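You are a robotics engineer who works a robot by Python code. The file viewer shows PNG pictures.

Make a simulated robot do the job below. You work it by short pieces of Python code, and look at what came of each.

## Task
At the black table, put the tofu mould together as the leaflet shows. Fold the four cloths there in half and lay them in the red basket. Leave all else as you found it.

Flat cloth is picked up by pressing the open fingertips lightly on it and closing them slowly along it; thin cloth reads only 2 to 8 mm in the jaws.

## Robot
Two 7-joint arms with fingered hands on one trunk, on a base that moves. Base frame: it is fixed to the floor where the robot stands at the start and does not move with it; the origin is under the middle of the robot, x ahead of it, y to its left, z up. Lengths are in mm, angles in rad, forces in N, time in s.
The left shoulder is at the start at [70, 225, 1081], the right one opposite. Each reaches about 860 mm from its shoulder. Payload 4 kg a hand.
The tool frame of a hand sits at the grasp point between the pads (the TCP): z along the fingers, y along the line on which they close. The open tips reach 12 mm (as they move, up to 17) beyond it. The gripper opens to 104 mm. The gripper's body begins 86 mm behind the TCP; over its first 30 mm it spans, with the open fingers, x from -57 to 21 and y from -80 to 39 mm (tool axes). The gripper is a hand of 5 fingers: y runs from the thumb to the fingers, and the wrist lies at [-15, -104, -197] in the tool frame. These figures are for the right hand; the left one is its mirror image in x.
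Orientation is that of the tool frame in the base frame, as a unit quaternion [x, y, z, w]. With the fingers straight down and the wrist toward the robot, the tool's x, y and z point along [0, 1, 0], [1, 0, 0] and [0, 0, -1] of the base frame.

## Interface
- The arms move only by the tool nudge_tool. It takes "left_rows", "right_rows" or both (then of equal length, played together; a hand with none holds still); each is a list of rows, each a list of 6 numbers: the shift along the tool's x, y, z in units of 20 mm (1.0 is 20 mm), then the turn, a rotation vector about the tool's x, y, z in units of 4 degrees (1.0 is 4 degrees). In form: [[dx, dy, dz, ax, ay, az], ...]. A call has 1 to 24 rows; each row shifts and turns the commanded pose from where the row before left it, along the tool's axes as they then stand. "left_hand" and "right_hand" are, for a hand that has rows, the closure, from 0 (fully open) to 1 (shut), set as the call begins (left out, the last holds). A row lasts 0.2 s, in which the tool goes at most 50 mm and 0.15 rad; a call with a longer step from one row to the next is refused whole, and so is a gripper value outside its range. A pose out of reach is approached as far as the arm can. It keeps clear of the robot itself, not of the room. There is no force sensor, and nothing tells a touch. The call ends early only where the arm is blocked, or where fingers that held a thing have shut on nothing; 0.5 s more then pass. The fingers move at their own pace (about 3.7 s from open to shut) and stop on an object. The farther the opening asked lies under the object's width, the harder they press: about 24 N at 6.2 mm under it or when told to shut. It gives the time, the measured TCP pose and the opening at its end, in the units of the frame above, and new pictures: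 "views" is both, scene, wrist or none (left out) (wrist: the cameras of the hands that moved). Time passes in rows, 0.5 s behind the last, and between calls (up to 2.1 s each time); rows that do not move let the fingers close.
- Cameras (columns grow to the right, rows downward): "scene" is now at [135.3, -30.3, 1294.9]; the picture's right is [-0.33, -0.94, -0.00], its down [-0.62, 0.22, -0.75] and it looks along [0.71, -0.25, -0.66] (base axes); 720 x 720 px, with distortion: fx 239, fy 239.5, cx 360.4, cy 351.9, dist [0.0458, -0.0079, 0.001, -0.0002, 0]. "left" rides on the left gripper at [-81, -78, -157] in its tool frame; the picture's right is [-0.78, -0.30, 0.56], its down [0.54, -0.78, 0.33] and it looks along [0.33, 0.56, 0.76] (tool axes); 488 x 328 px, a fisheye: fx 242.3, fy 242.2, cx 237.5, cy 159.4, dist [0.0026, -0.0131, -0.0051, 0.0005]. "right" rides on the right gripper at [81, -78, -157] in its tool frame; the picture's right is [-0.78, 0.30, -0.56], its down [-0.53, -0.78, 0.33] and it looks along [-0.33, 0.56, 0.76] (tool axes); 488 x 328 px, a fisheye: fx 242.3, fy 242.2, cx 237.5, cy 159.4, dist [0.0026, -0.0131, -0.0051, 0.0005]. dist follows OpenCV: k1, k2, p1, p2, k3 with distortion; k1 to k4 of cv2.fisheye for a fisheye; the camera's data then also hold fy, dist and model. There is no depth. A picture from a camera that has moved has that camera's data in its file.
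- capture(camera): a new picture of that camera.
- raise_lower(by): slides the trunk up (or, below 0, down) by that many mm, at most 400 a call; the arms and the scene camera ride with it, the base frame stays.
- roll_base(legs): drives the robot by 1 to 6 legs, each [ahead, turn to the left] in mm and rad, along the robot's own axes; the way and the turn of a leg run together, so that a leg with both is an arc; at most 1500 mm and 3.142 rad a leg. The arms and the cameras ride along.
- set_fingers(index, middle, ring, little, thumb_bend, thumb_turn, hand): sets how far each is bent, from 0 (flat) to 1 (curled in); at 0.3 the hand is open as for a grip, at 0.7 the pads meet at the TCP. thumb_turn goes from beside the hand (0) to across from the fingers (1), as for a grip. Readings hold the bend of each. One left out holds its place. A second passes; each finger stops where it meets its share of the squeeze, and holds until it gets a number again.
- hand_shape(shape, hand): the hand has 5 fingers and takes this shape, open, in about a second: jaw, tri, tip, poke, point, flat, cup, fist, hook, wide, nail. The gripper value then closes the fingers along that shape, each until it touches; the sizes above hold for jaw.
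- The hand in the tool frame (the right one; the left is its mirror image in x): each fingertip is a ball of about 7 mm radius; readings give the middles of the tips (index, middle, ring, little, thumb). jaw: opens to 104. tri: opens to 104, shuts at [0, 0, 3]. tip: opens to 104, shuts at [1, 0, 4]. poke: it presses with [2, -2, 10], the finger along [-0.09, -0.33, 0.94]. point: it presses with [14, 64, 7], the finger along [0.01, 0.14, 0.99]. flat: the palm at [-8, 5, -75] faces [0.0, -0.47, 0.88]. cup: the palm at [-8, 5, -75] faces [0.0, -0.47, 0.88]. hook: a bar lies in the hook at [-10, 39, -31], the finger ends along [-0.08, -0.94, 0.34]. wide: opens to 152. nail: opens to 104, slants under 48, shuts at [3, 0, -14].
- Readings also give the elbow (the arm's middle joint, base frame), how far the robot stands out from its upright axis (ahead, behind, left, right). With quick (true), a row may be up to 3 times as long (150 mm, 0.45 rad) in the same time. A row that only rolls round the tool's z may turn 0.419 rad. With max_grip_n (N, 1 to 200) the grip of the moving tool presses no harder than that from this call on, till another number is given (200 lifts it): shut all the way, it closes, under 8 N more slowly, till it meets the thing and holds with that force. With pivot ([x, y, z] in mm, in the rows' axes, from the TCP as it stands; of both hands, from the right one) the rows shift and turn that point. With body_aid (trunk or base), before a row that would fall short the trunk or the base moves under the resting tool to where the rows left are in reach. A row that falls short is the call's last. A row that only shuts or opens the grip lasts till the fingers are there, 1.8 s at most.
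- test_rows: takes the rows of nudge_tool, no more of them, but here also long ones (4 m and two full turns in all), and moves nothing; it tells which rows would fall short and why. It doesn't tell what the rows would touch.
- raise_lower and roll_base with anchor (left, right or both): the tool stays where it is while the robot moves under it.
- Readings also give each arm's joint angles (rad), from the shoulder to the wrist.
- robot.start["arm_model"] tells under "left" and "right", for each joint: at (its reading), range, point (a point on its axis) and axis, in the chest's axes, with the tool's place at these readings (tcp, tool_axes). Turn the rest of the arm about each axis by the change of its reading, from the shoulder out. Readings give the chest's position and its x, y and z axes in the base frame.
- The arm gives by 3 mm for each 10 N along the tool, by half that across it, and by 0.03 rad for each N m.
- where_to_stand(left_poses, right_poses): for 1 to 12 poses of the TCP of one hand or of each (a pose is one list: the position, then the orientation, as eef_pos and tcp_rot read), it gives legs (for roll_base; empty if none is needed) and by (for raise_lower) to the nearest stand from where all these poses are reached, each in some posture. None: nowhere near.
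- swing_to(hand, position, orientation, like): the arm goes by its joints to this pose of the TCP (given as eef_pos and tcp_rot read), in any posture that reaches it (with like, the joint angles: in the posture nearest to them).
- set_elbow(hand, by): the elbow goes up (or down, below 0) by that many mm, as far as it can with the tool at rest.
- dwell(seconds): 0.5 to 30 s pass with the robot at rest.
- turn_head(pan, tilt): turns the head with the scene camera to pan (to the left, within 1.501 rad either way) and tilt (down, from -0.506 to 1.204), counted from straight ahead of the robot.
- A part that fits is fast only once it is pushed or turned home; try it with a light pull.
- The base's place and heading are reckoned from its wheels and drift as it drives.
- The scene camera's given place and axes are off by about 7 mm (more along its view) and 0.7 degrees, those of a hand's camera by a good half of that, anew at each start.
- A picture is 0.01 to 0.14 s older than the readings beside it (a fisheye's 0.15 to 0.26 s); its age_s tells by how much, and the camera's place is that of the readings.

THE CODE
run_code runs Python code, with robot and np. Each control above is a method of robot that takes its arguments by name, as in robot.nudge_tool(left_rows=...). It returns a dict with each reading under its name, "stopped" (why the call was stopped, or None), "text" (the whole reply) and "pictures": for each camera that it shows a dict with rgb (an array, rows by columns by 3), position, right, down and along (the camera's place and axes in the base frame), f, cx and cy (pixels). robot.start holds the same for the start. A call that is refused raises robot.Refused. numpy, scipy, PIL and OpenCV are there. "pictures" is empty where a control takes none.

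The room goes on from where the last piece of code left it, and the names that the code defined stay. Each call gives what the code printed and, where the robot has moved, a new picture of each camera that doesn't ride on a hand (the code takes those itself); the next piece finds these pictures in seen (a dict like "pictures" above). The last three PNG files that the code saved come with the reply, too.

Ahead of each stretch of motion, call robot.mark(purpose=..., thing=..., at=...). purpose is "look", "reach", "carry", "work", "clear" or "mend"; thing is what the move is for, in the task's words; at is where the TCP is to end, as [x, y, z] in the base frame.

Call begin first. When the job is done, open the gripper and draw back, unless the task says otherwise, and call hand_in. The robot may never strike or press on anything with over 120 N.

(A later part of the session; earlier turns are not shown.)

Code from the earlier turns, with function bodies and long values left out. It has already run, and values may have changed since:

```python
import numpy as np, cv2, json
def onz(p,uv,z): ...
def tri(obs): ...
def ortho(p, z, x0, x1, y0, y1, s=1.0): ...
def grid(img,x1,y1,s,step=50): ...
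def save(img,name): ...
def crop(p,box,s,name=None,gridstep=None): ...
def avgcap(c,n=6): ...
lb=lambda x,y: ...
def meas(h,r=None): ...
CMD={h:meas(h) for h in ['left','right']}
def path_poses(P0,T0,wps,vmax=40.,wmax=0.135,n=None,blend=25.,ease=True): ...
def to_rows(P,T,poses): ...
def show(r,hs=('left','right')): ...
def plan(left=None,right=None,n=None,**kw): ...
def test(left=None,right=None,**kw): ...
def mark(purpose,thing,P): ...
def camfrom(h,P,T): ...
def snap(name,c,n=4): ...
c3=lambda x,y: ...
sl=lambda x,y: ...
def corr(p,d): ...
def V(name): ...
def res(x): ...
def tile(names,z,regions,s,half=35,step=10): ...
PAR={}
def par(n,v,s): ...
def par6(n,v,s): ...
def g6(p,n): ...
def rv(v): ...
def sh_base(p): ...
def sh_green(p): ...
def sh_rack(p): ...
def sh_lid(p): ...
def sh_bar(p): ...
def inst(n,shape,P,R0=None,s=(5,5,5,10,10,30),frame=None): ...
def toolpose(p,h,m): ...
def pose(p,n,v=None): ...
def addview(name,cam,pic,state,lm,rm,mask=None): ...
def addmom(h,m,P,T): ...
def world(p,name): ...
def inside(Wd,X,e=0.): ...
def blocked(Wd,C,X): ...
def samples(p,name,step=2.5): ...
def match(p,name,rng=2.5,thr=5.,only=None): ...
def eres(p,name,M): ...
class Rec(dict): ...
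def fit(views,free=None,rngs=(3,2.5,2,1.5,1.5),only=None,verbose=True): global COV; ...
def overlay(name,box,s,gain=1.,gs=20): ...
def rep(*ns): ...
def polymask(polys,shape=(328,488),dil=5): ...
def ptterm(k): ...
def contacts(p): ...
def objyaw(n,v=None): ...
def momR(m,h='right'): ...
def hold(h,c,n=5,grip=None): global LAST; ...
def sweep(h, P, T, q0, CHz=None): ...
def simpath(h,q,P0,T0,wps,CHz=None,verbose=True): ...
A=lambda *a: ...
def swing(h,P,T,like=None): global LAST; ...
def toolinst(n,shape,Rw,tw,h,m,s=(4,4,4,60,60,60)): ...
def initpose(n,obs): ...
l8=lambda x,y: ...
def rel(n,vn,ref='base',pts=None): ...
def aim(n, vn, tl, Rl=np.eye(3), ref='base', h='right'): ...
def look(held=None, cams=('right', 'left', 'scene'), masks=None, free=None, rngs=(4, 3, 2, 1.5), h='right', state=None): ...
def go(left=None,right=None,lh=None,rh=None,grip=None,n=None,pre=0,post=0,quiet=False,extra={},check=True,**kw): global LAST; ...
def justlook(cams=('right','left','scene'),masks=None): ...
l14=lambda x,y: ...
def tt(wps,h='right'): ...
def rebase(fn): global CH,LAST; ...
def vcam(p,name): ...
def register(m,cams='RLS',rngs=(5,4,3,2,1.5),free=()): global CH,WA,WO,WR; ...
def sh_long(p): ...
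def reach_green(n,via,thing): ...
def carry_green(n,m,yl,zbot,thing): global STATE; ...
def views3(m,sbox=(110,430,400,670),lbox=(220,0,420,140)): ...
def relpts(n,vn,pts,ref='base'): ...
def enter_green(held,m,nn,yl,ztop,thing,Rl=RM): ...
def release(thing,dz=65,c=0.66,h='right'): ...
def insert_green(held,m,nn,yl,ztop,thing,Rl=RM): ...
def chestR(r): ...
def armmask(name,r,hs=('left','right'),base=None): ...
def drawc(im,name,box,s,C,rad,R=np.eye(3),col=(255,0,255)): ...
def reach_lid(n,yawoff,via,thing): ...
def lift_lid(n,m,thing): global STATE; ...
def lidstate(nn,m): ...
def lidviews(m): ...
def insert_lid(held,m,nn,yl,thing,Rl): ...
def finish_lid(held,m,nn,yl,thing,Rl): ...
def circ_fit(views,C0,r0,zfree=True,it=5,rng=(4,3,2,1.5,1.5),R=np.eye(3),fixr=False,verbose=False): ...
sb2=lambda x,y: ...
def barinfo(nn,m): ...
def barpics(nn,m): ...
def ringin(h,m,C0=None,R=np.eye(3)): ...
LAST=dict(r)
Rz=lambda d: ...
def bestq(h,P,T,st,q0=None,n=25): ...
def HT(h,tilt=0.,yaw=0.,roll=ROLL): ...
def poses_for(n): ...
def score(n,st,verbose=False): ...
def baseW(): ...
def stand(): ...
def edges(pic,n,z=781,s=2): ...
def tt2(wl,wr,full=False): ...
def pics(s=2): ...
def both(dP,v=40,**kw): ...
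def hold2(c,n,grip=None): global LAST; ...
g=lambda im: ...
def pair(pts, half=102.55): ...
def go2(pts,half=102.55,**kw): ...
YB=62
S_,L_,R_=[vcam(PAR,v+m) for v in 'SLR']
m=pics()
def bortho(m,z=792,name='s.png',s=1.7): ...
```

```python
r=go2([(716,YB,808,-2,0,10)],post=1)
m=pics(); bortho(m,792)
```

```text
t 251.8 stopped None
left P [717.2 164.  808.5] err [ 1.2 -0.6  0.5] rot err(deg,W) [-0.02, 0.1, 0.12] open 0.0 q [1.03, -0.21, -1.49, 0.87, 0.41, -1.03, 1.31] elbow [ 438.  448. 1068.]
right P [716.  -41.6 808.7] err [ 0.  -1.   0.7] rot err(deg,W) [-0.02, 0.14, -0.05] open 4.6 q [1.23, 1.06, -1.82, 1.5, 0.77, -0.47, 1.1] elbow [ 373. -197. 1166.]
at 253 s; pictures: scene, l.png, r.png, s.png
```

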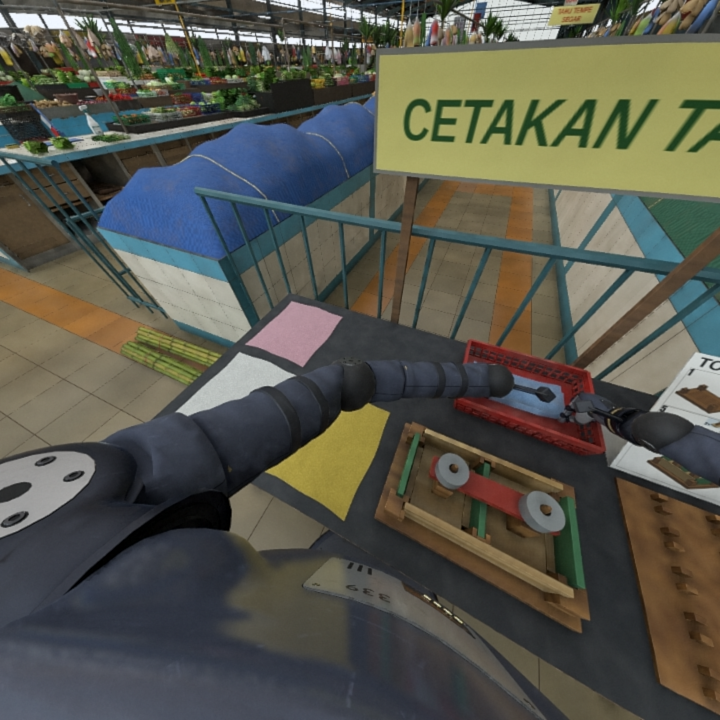

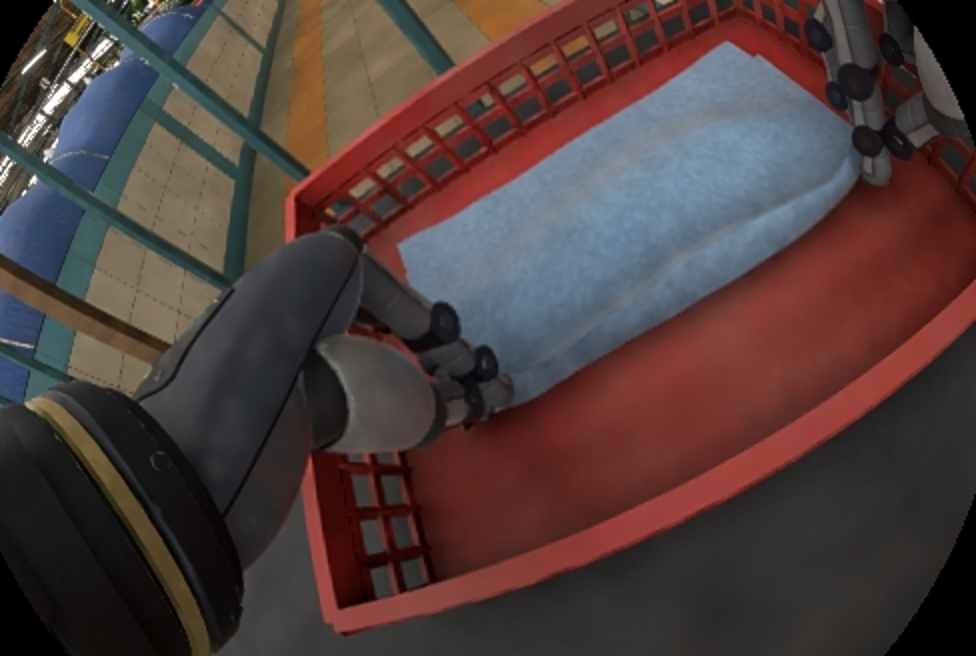

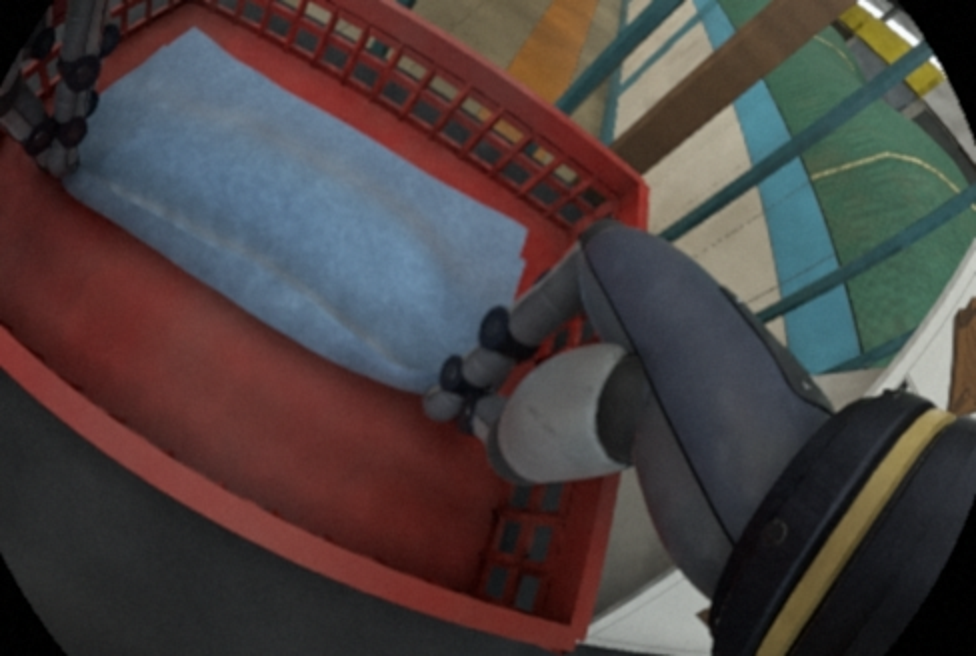

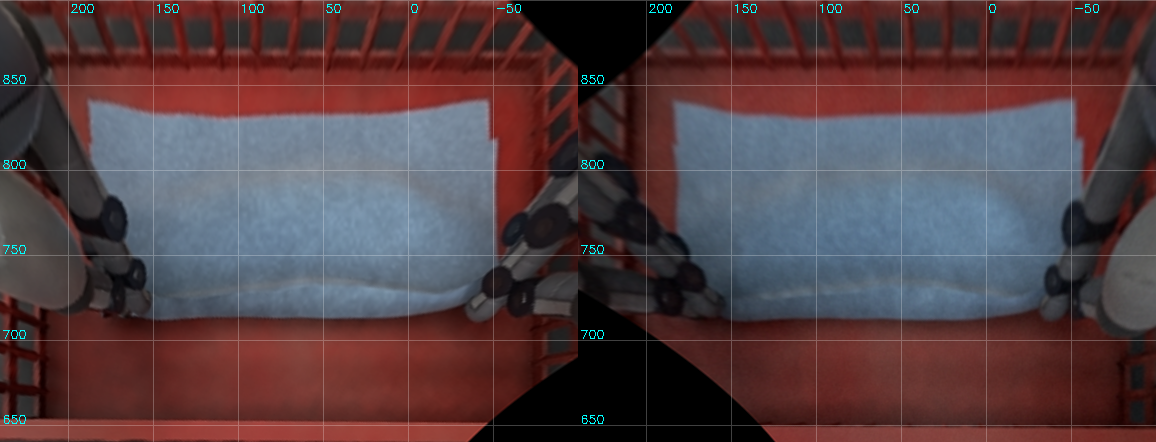

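```python
r=go2([(714,YB,800,-2,0,8)],quiet=False)
mark("clear","blue cloth",A(730,YB-102.5,860))
r=go2([(716,YB,815,-2,0,5),(735,YB,862,-8,0,20)],lh=0.72,rh=0.72,pre=5,post=1)
m=pics(); bortho(m,786)
```

```text
t 253.9 stopped None
left P [715.2 164.7 801.7] err [1.2 0.1 1.7] rot err(deg,W) [0.04, 0.01, 0.12] open 0.0 q [1.02, -0.22, -1.49, 0.86, 0.39, -1.02, 1.31] elbow [ 436.  447. 1065.]
right P [714.4 -38.1 802.1] err [0.4 2.4 2.1] rot err(deg,W) [-0.44, 0.11, 0.26] open 2.3 q [1.21, 1.05, -1.81, 1.49, 0.74, -0.47, 1.12] elbow [ 375. -196. 1161.]
t 257.8 stopped None
left P [736.4 163.9 862.5] err [ 1.4 -0.6  0.5] rot err(deg,W) [-0.02, -0.05, 0.18] open 31.6 q [1.09, -0.18, -1.46, 0.99, 0.33, -1.1, 1.34] elbow [ 450.  462. 1082.]
right P [735.4 -41.8 862.9] err [ 0.4 -1.3  0.9] rot err(deg,W) [0.1, 0.06, -0.03] open 31.3 q [1.29, 1.12, -1.78, 1.58, 0.69, -0.5, 1.15] elbow [ 362. -208. 1181.]
at 258 s; pictures: scene, l.png, r.png, s.png
```

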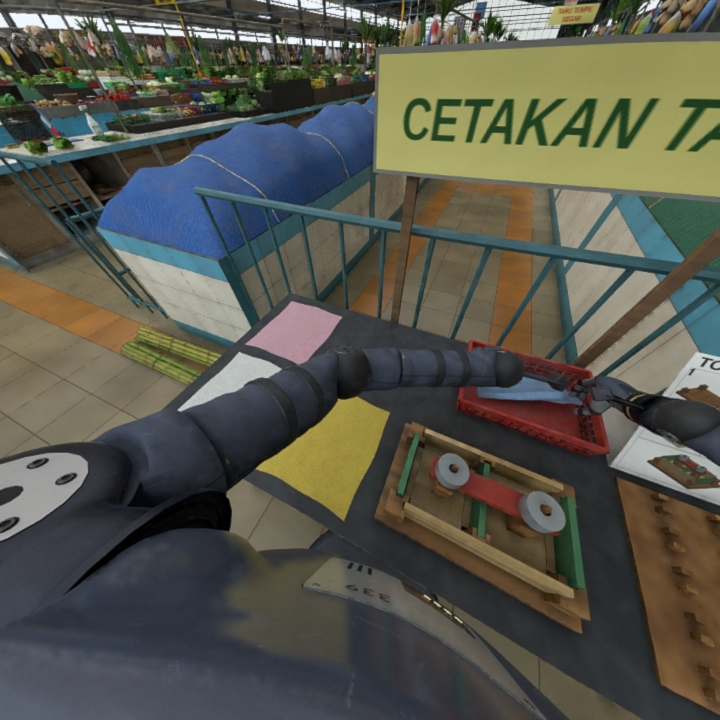

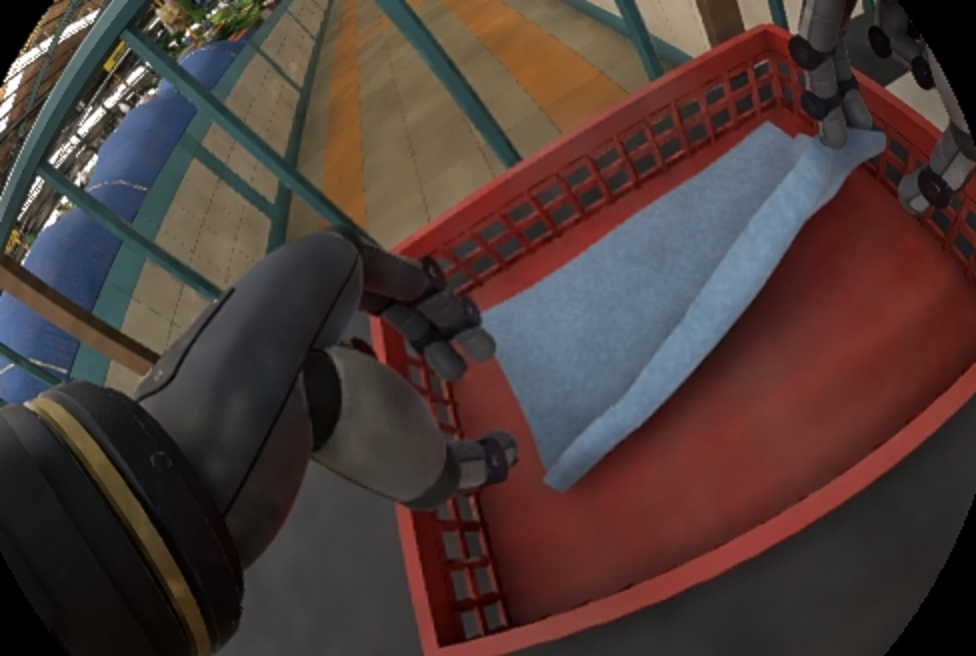

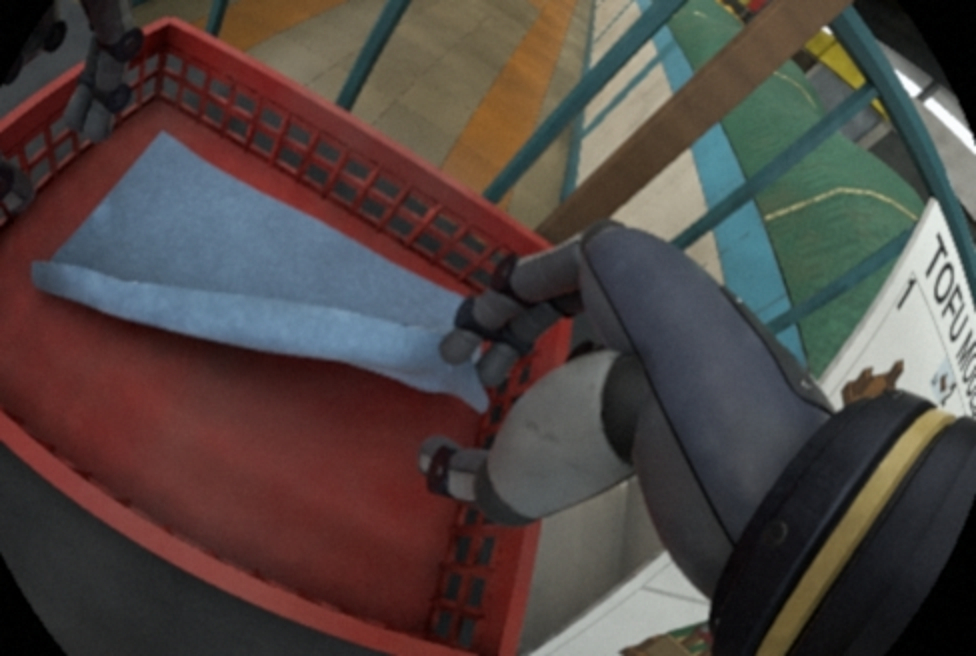

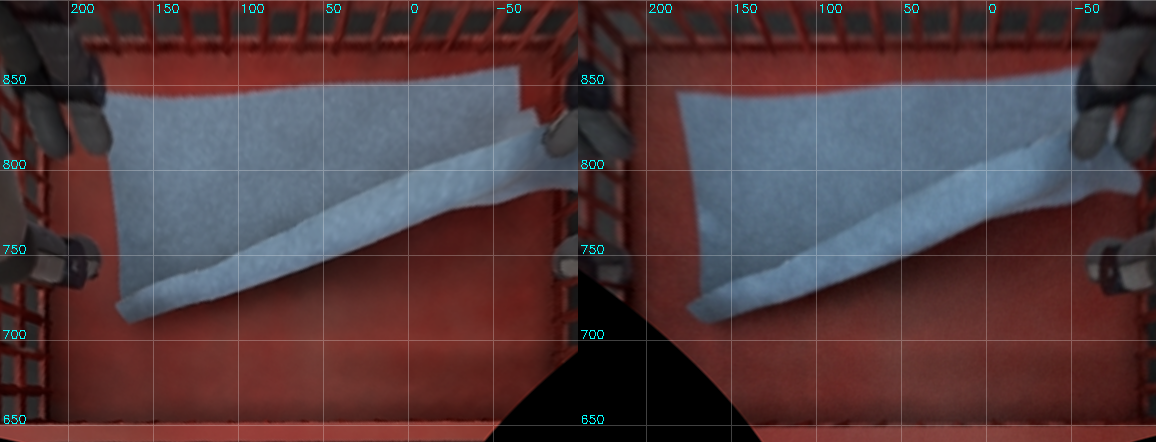

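```python
print(LAST['right_fingertips'],LAST['right_bend'])
save(g(np.hstack([crop(vcam(PAR,'R'+m),(190,130,290,230),5.5),crop(vcam(PAR,'L'+m),(370,20,470,120),5.5)])),'r.png')
save(g(crop(vcam(PAR,'S'+m),(540,360,630,450),9)),'s.png')
```

```text
[[8.9, 22.1, 3.9], [-8.6, 22.2, 2.6], [-24.4, -8.3, -55.5], [-35.3, -8.0, -61.8], [0.3, -23.3, 3.2]] [0.59, 0.59, 0.95, 0.96, 0.57, 1.0]
at 258 s; pictures: r.png, s.png
```

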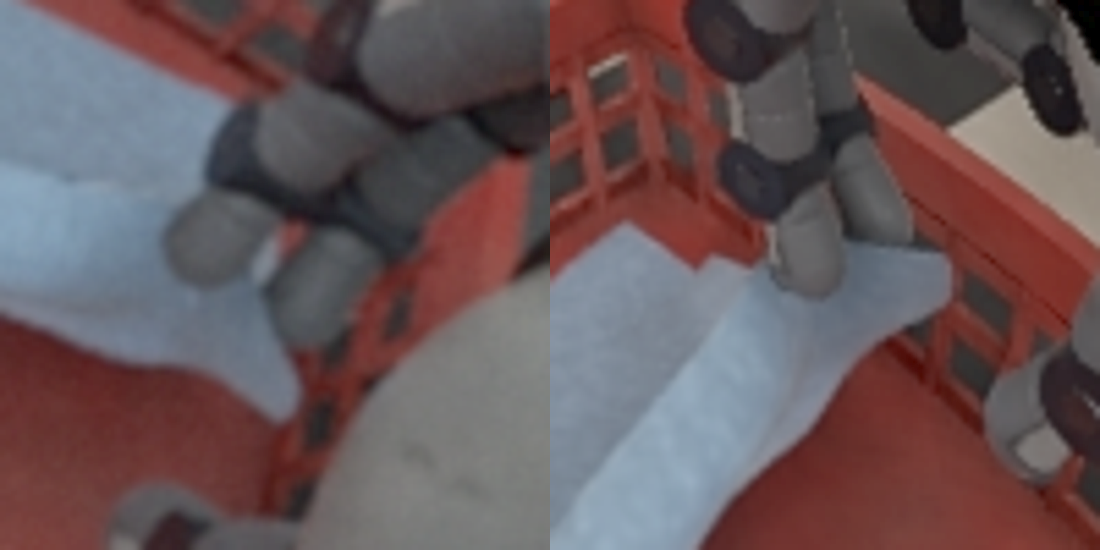

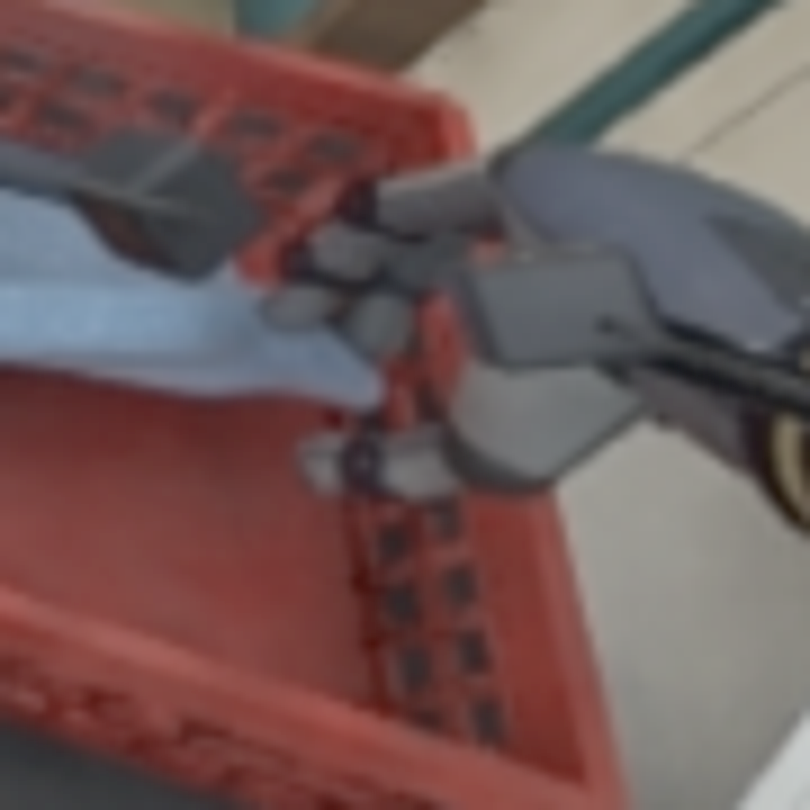

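```python
mark("mend","blue cloth",A(712,-37,809))
r=go(right=[(A(716,-38,835),HT('right',-2,0,2),15),(A(710,-37,809),HT('right',0,0,2),10)],post=1)
m=pics(); bortho(m,786)
```

```text
t 259.3 stopped None
right P [710.6 -37.5 809.2] err [ 0.6 -0.5  0.2] rot err(deg,W) [-0.1, 0.13, 0.17] open 31.3 q [1.25, 1.05, -1.82, 1.53, 0.77, -0.56, 1.08] elbow [ 377. -194. 1167.]
at 259 s; pictures: scene, l.png, r.png, s.png
```

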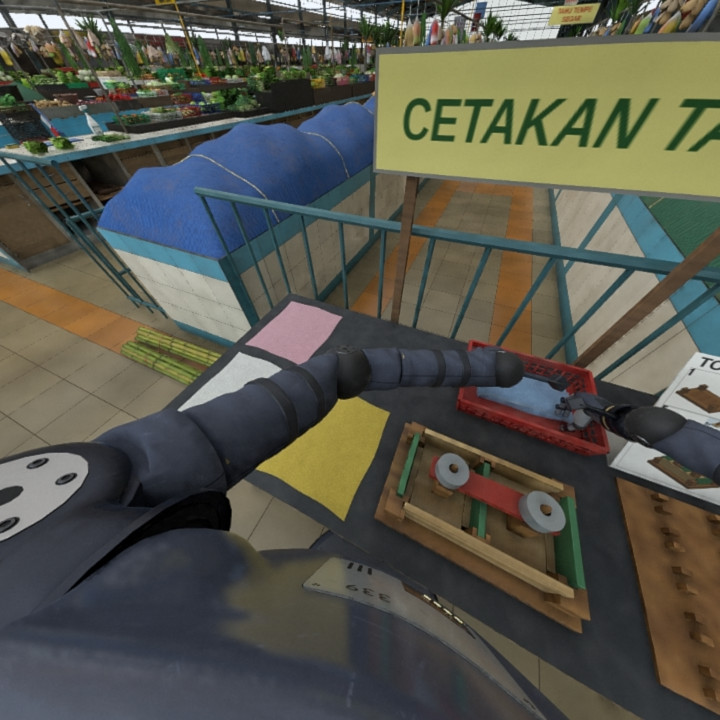

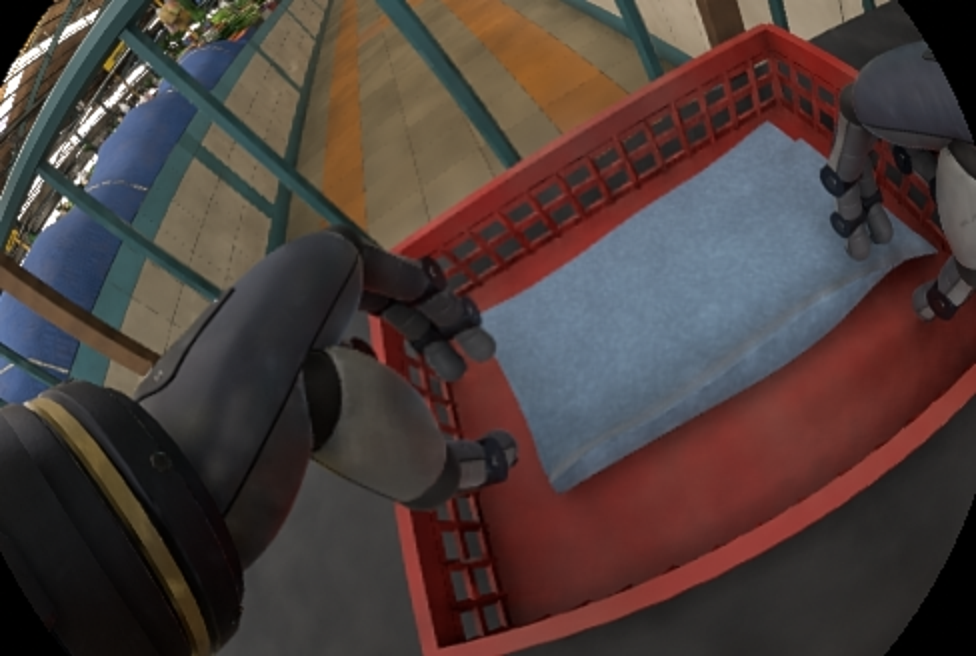

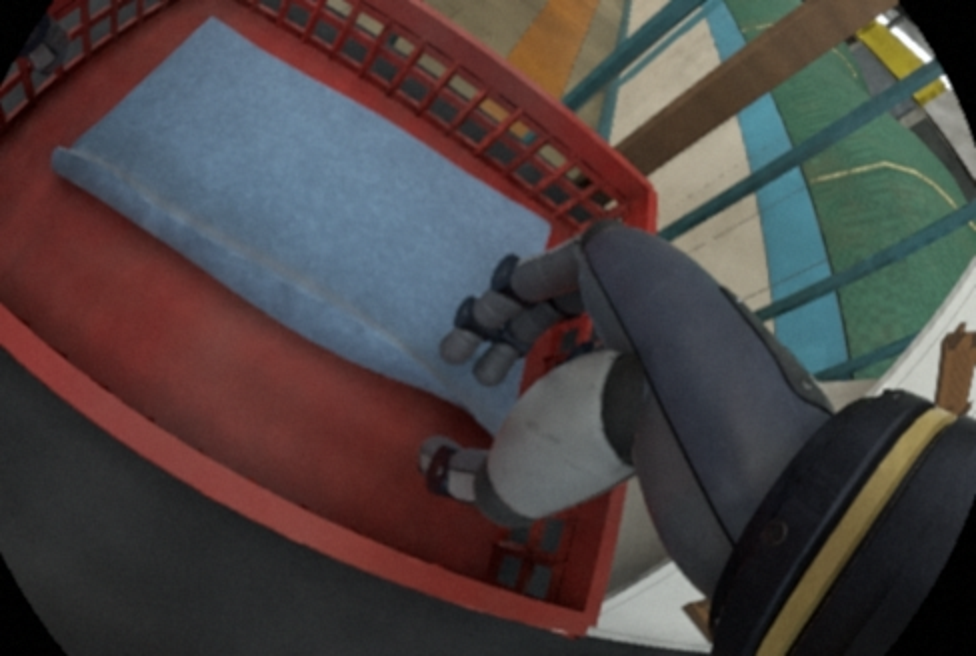

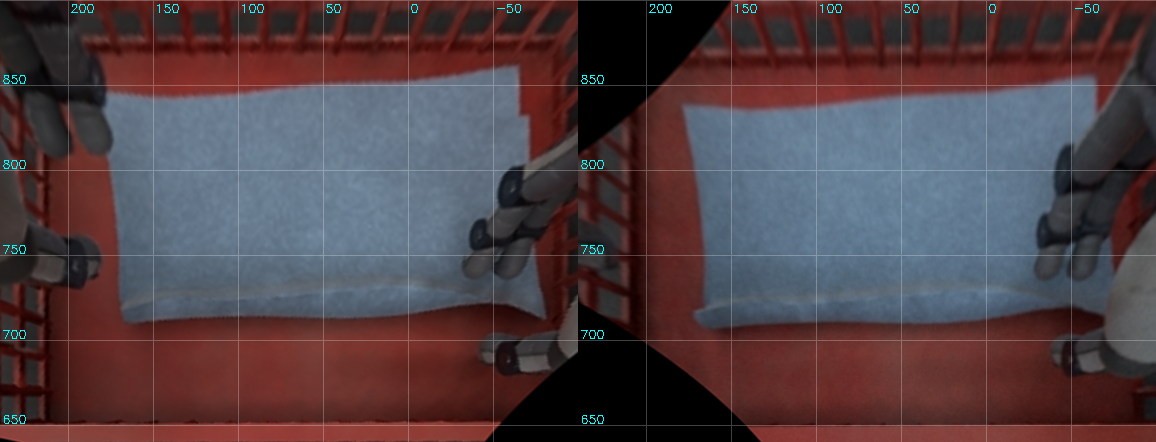

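```python
r=robot.set_fingers(index=0.42,hand='right'); LAST=dict(r); print(r['right_fingertips'],r['right_bend'])
r=go(right=[(A(716,-37,835),HT('right',-3,0,2),12)],post=2)
m=pics(); bortho(m,786)
```

```text
[[6.0, 43.2, 4.4], [-8.6, 22.2, 2.6], [-24.4, -8.3, -55.5], [-35.3, -8.0, -61.8], [0.3, -23.3, 3.2]] [0.42, 0.59, 0.95, 0.96, 0.57, 1.0]
t 261.7 stopped None
right P [716.3 -38.3 835.3] err [ 0.3 -1.3  0.3] rot err(deg,W) [0.04, 0.09, 0.05] open 51.6 q [1.26, 1.09, -1.79, 1.59, 0.72, -0.58, 1.11] elbow [ 368. -202. 1174.]
at 262 s; pictures: scene, l.png, r.png, s.png
```

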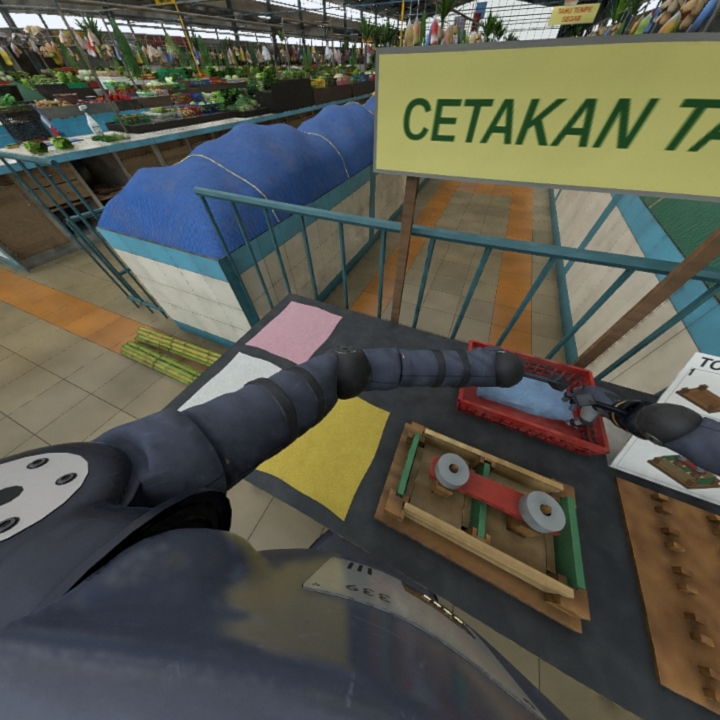

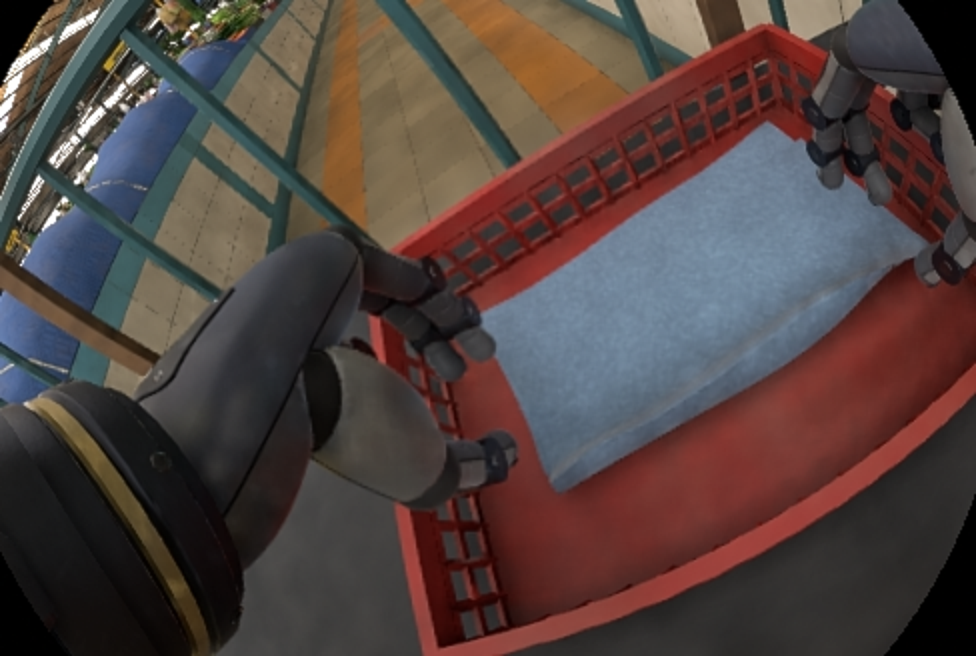

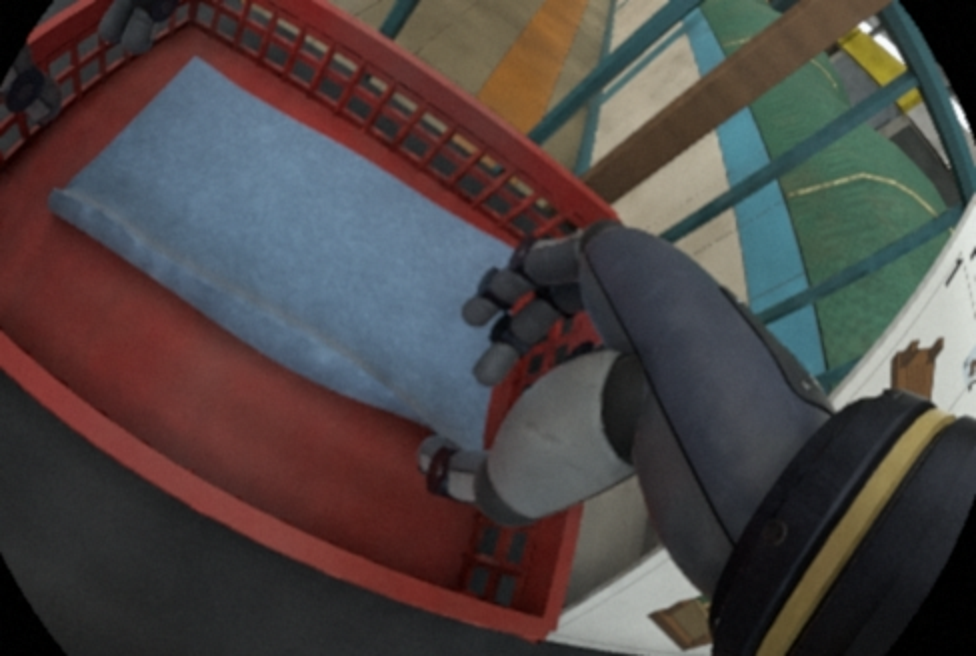

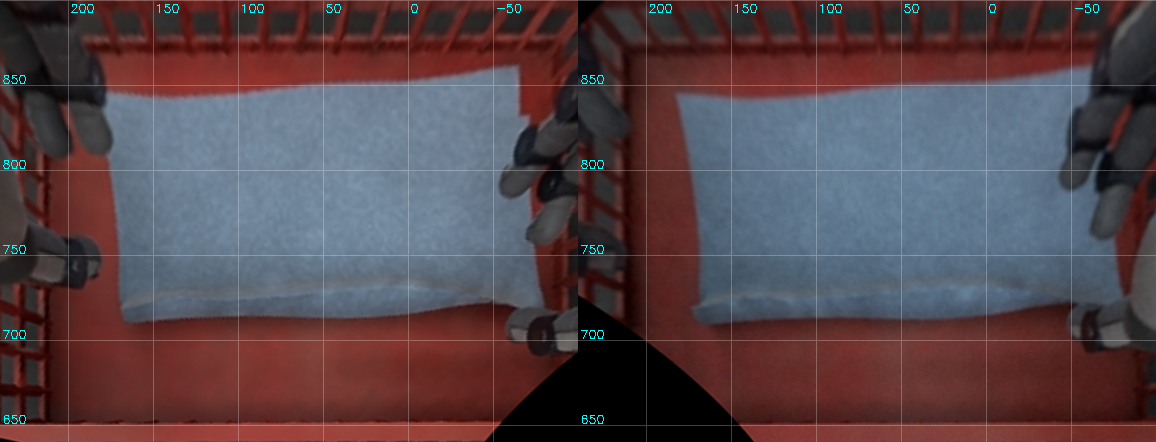

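```python
def enh(im,lo=2,hi=99.5):
    f=im.astype(float); a,b=np.percentile(f[...,2][f[...,2]>f[...,0]*1.1],[lo,hi]); return np.clip((f[...,2]-a)/(b-a)*255,0,255).astype(np.uint8)
pl,_=avgcap('left',12); L_=dict(vcam(PAR,'L'+m)); L_['rgb']=pl['rgb']
pr,_=avgcap('right',12); R_=dict(vcam(PAR,'R'+m)); R_['rgb']=pr['rgb']
a=ortho(L_,788,690,880,-100,210,3); b=ortho(R_,788,690,880,-100,210,3)
save(np.vstack([grid(cv2.cvtColor(enh(a),cv2.COLOR_GRAY2RGB),880,210,3),grid(cv2.cvtColor(enh(b),cv2.COLOR_GRAY2RGB),880,210,3)]),'s.png')
save(g(np.hstack([crop(L_,(250,205,310,265),9),crop(R_,(10,70,70,130),9)])),'l.png')
```

```text
at 262 s; pictures: s.png, l.png
```

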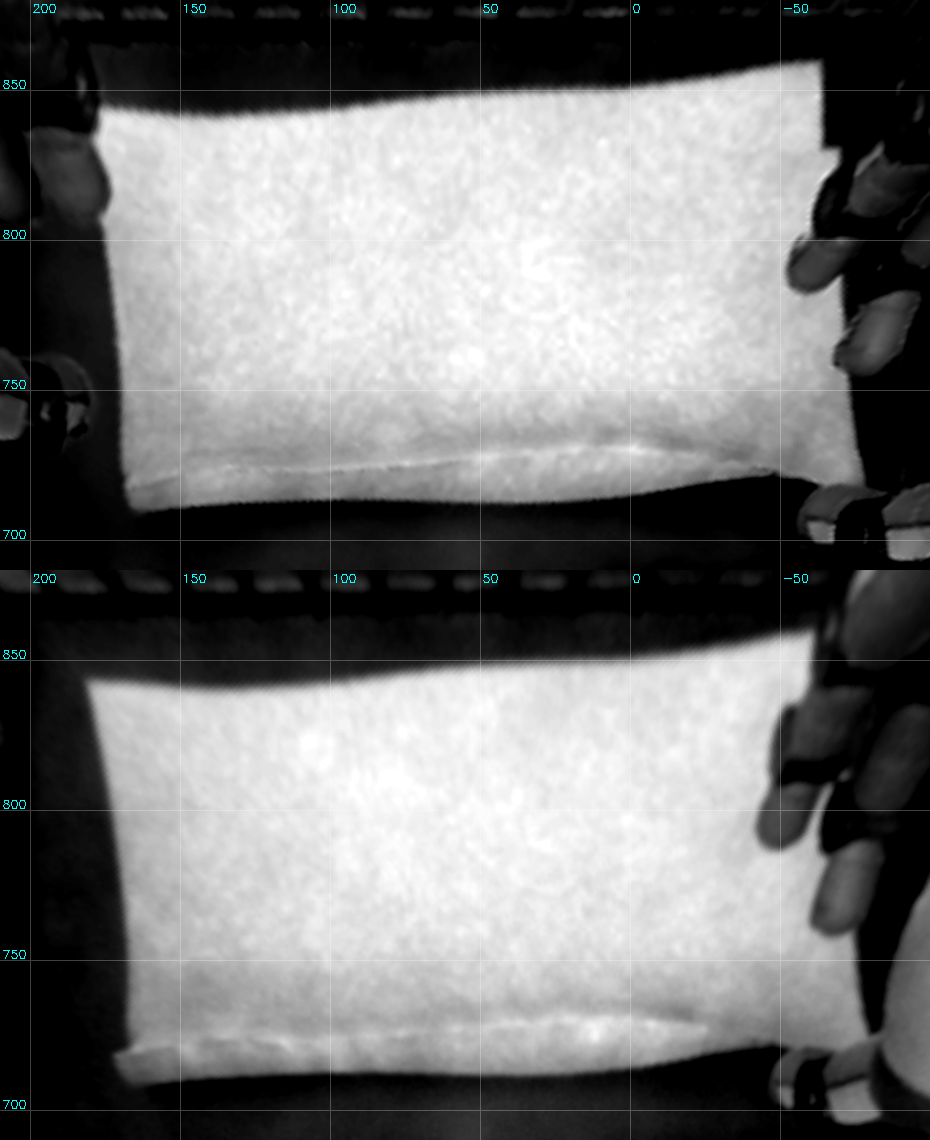

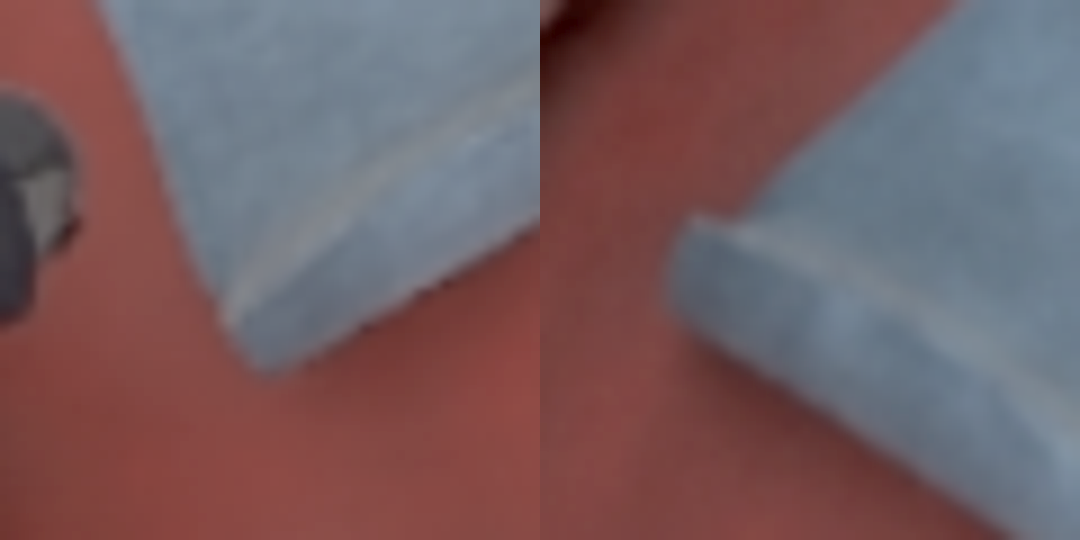

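```python
mark("work","blue cloth",A(843,-45,798))
Tp=HT('right',-25,0,-12); tipoff=A(2,-2,10)-7*A(-0.09,-0.33,0.94)   # ball centre of the poking finger
def pk(x,y,zc,T): return A(x,y,zc)-T@tipoff
wr=[(pk(790,-40,835,Tp),Tp),(pk(816,-45,808,Tp),Tp,15),(pk(816,-45,797,Tp),Tp,6)]
tt(wr+[(pk(846,-45,795,Tp),Tp)],'right')
r=robot.hand_shape(shape='poke',hand='right'); LAST=dict(r); print(r['right_fingertips'])
r=go(right=wr,post=1); print(r['right_fingertips'])
```

```text
10 every row is in reach
[[0.8, 6.9, 5.1], [-8.9, -1.9, -44.8], [-25.8, -7.2, -52.1], [-39.3, -9.4, -55.3], [10.9, 0.8, -39.1]]
t 265.6 stopped None
right P [815.  -48.3 800.2] err [ 0.9 -1.5 -0.2] rot err(deg,W) [0.21, 0.09, -0.16] open 0.0 q [1.0, 0.82, -1.61, 1.24, -0.17, -0.65, 1.67] elbow [ 405. -144. 1101.]
[[2.3, 2.0, 3.0], [-8.4, -3.9, -46.8], [-25.8, -6.6, -54.7], [-37.7, -8.3, -61.5], [6.7, -3.3, -40.8]]
at 266 s; pictures: scene
```

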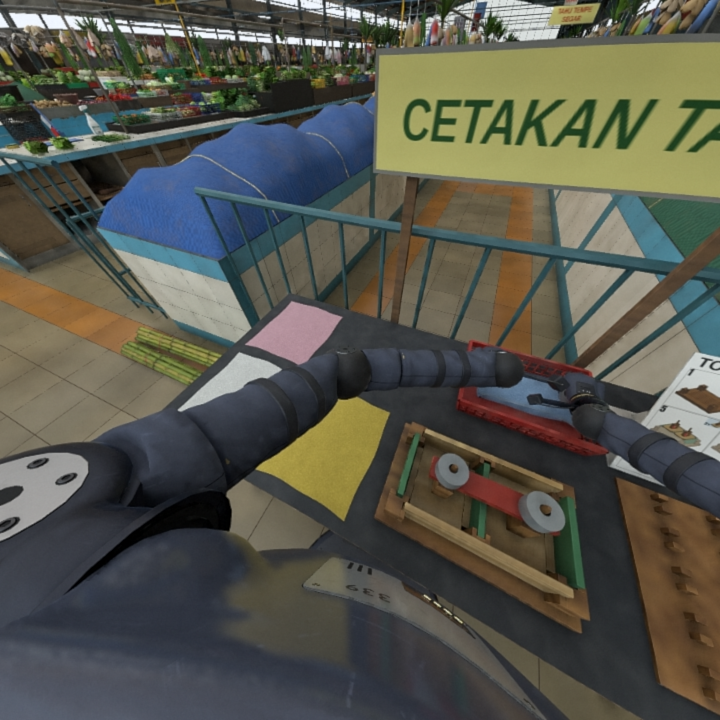

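```python
def tipW(h,i=0):
    P,T=meas(h); return P+T@np.array(LAST[h+'_fingertips'][i])
for k in range(3):
    r=go(right=[(CMD['right'][0]+[0,0,-2.5],Tp,3)]); print(tipW('right'),r['right_fingertips'][0])
    if (meas('right')[0]-CMD['right'][0])[2]>0.7: break
m=pics(); bortho(m,788)
```

```text
t 266.2 stopped None
right P [815.  -48.3 798.2] err [ 0.9 -1.4  0.3] rot err(deg,W) [0.21, 0.09, -0.16] open 0.0 q [1.0, 0.82, -1.61, 1.23, -0.17, -0.65, 1.67] elbow [ 406. -143. 1100.]
[818.3 -46.6 796. ] [2.3, 2.0, 3.0]
t 266.9 stopped None
right P [814.1 -48.2 795.7] err [ 0.  -1.3  0.3] rot err(deg,W) [0.17, -0.04, -0.08] open 0.0 q [0.99, 0.82, -1.61, 1.23, -0.18, -0.65, 1.68] elbow [ 405. -142. 1098.]
[817.4 -46.6 793.5] [2.3, 2.0, 3.0]
t 267.6 stopped None
right P [814.3 -47.9 795.1] err [ 0.2 -1.1  2.2] rot err(deg,W) [0.09, -0.13, -0.17] open 0.0 q [0.99, 0.81, -1.61, 1.22, -0.19, -0.65, 1.68] elbow [ 405. -142. 1097.]
[817.5 -46.3 792.9] [2.3, 2.0, 3.0]
at 268 s; pictures: scene, l.png, r.png, s.png
```

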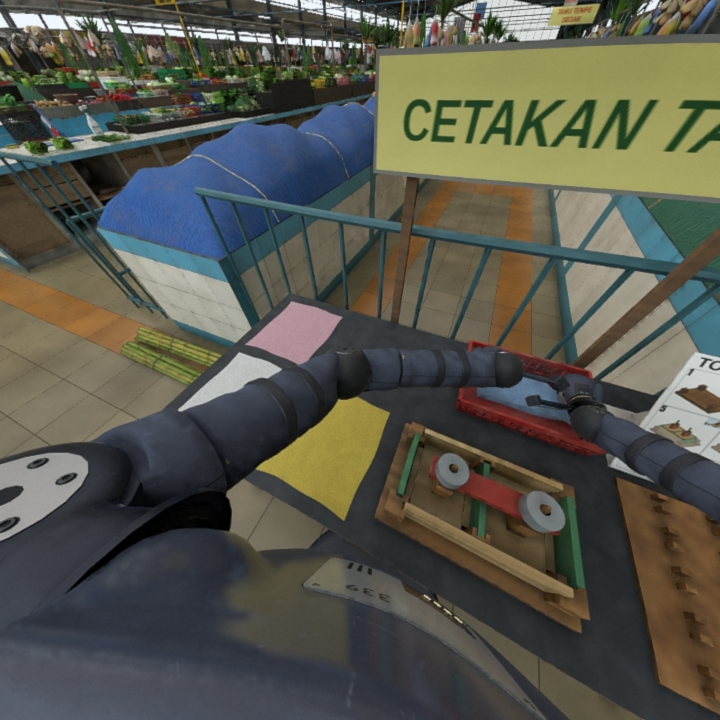

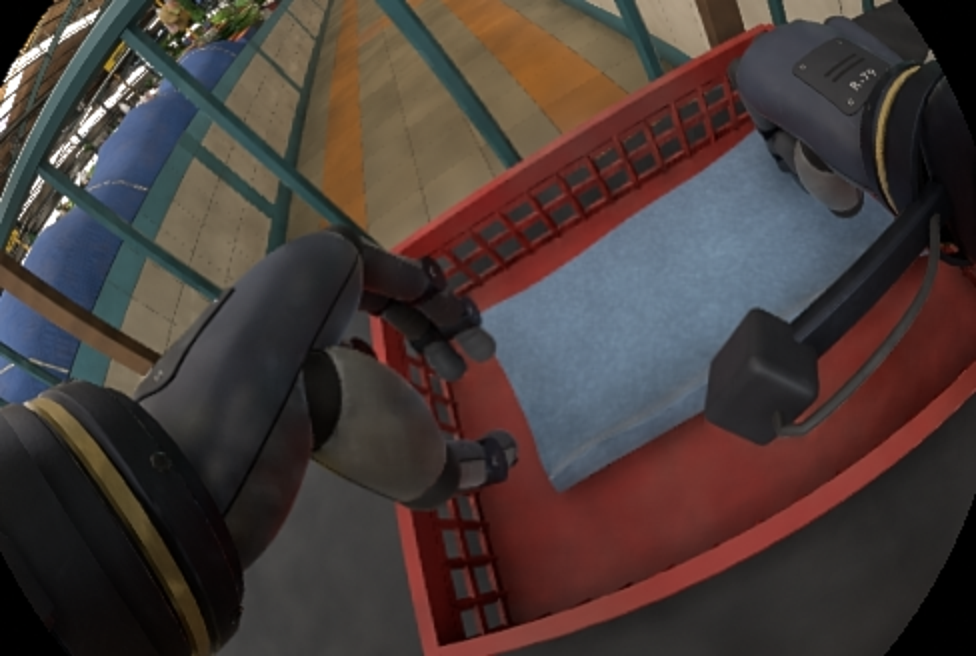

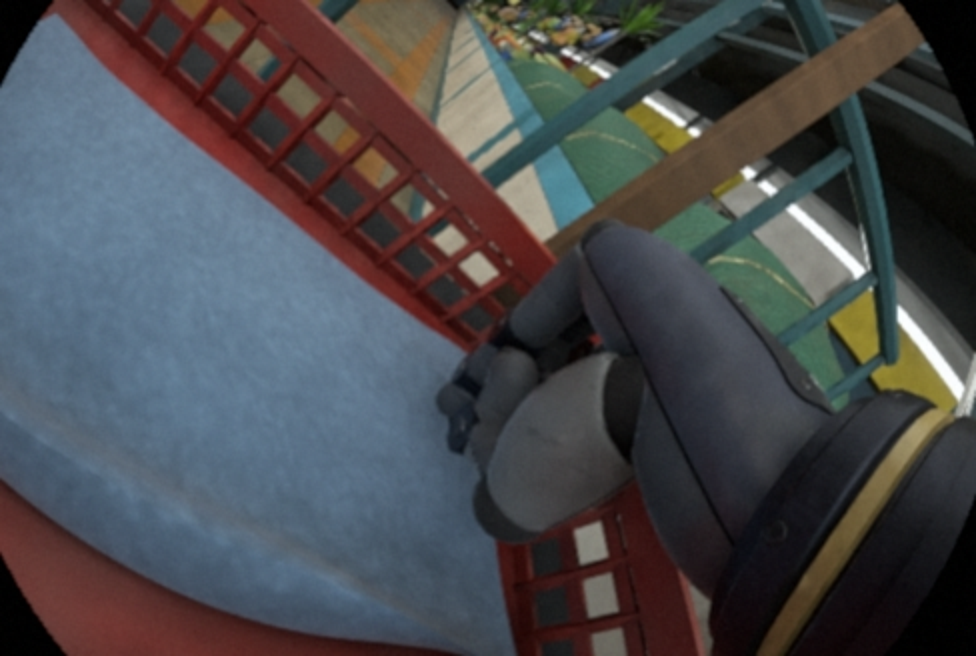

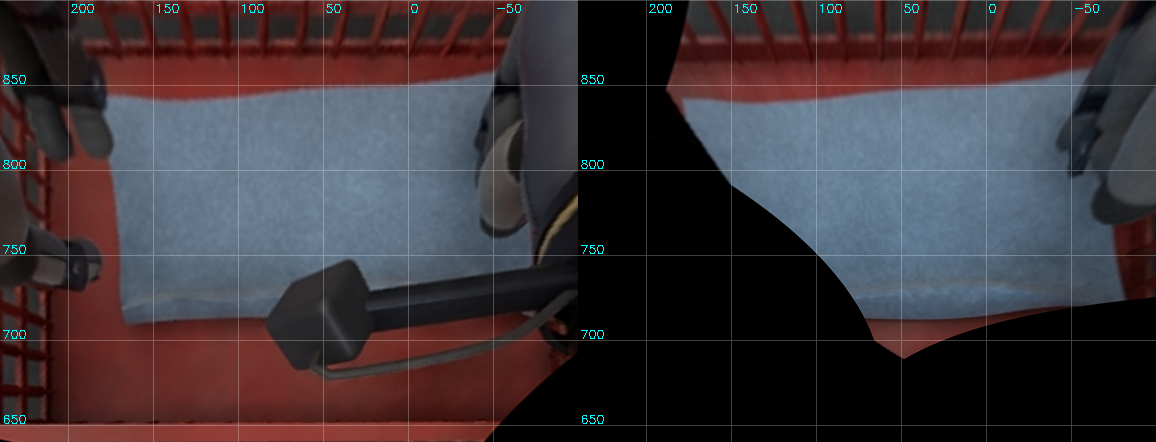

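```python
P0=CMD['right'][0]
r=go(right=[(P0+[1,0,1.1],Tp,3),(P0+[15,0,1.1],Tp,5)],post=1); print(tipW('right'),r['right_fingertips'][0])
m=pics(); bortho(m,788)
```

```text
t 269.8 stopped None
right P [828.9 -47.5 795.2] err [-0.2 -0.6  1.2] rot err(deg,W) [0.17, -0.04, -0.08] open 0.0 q [1.0, 0.78, -1.6, 1.15, -0.17, -0.61, 1.66] elbow [ 413. -132. 1095.]
[830.4 -46.1 792.3] [2.0, 0.1, 2.9]
at 271 s; pictures: scene, l.png, r.png, s.png
```

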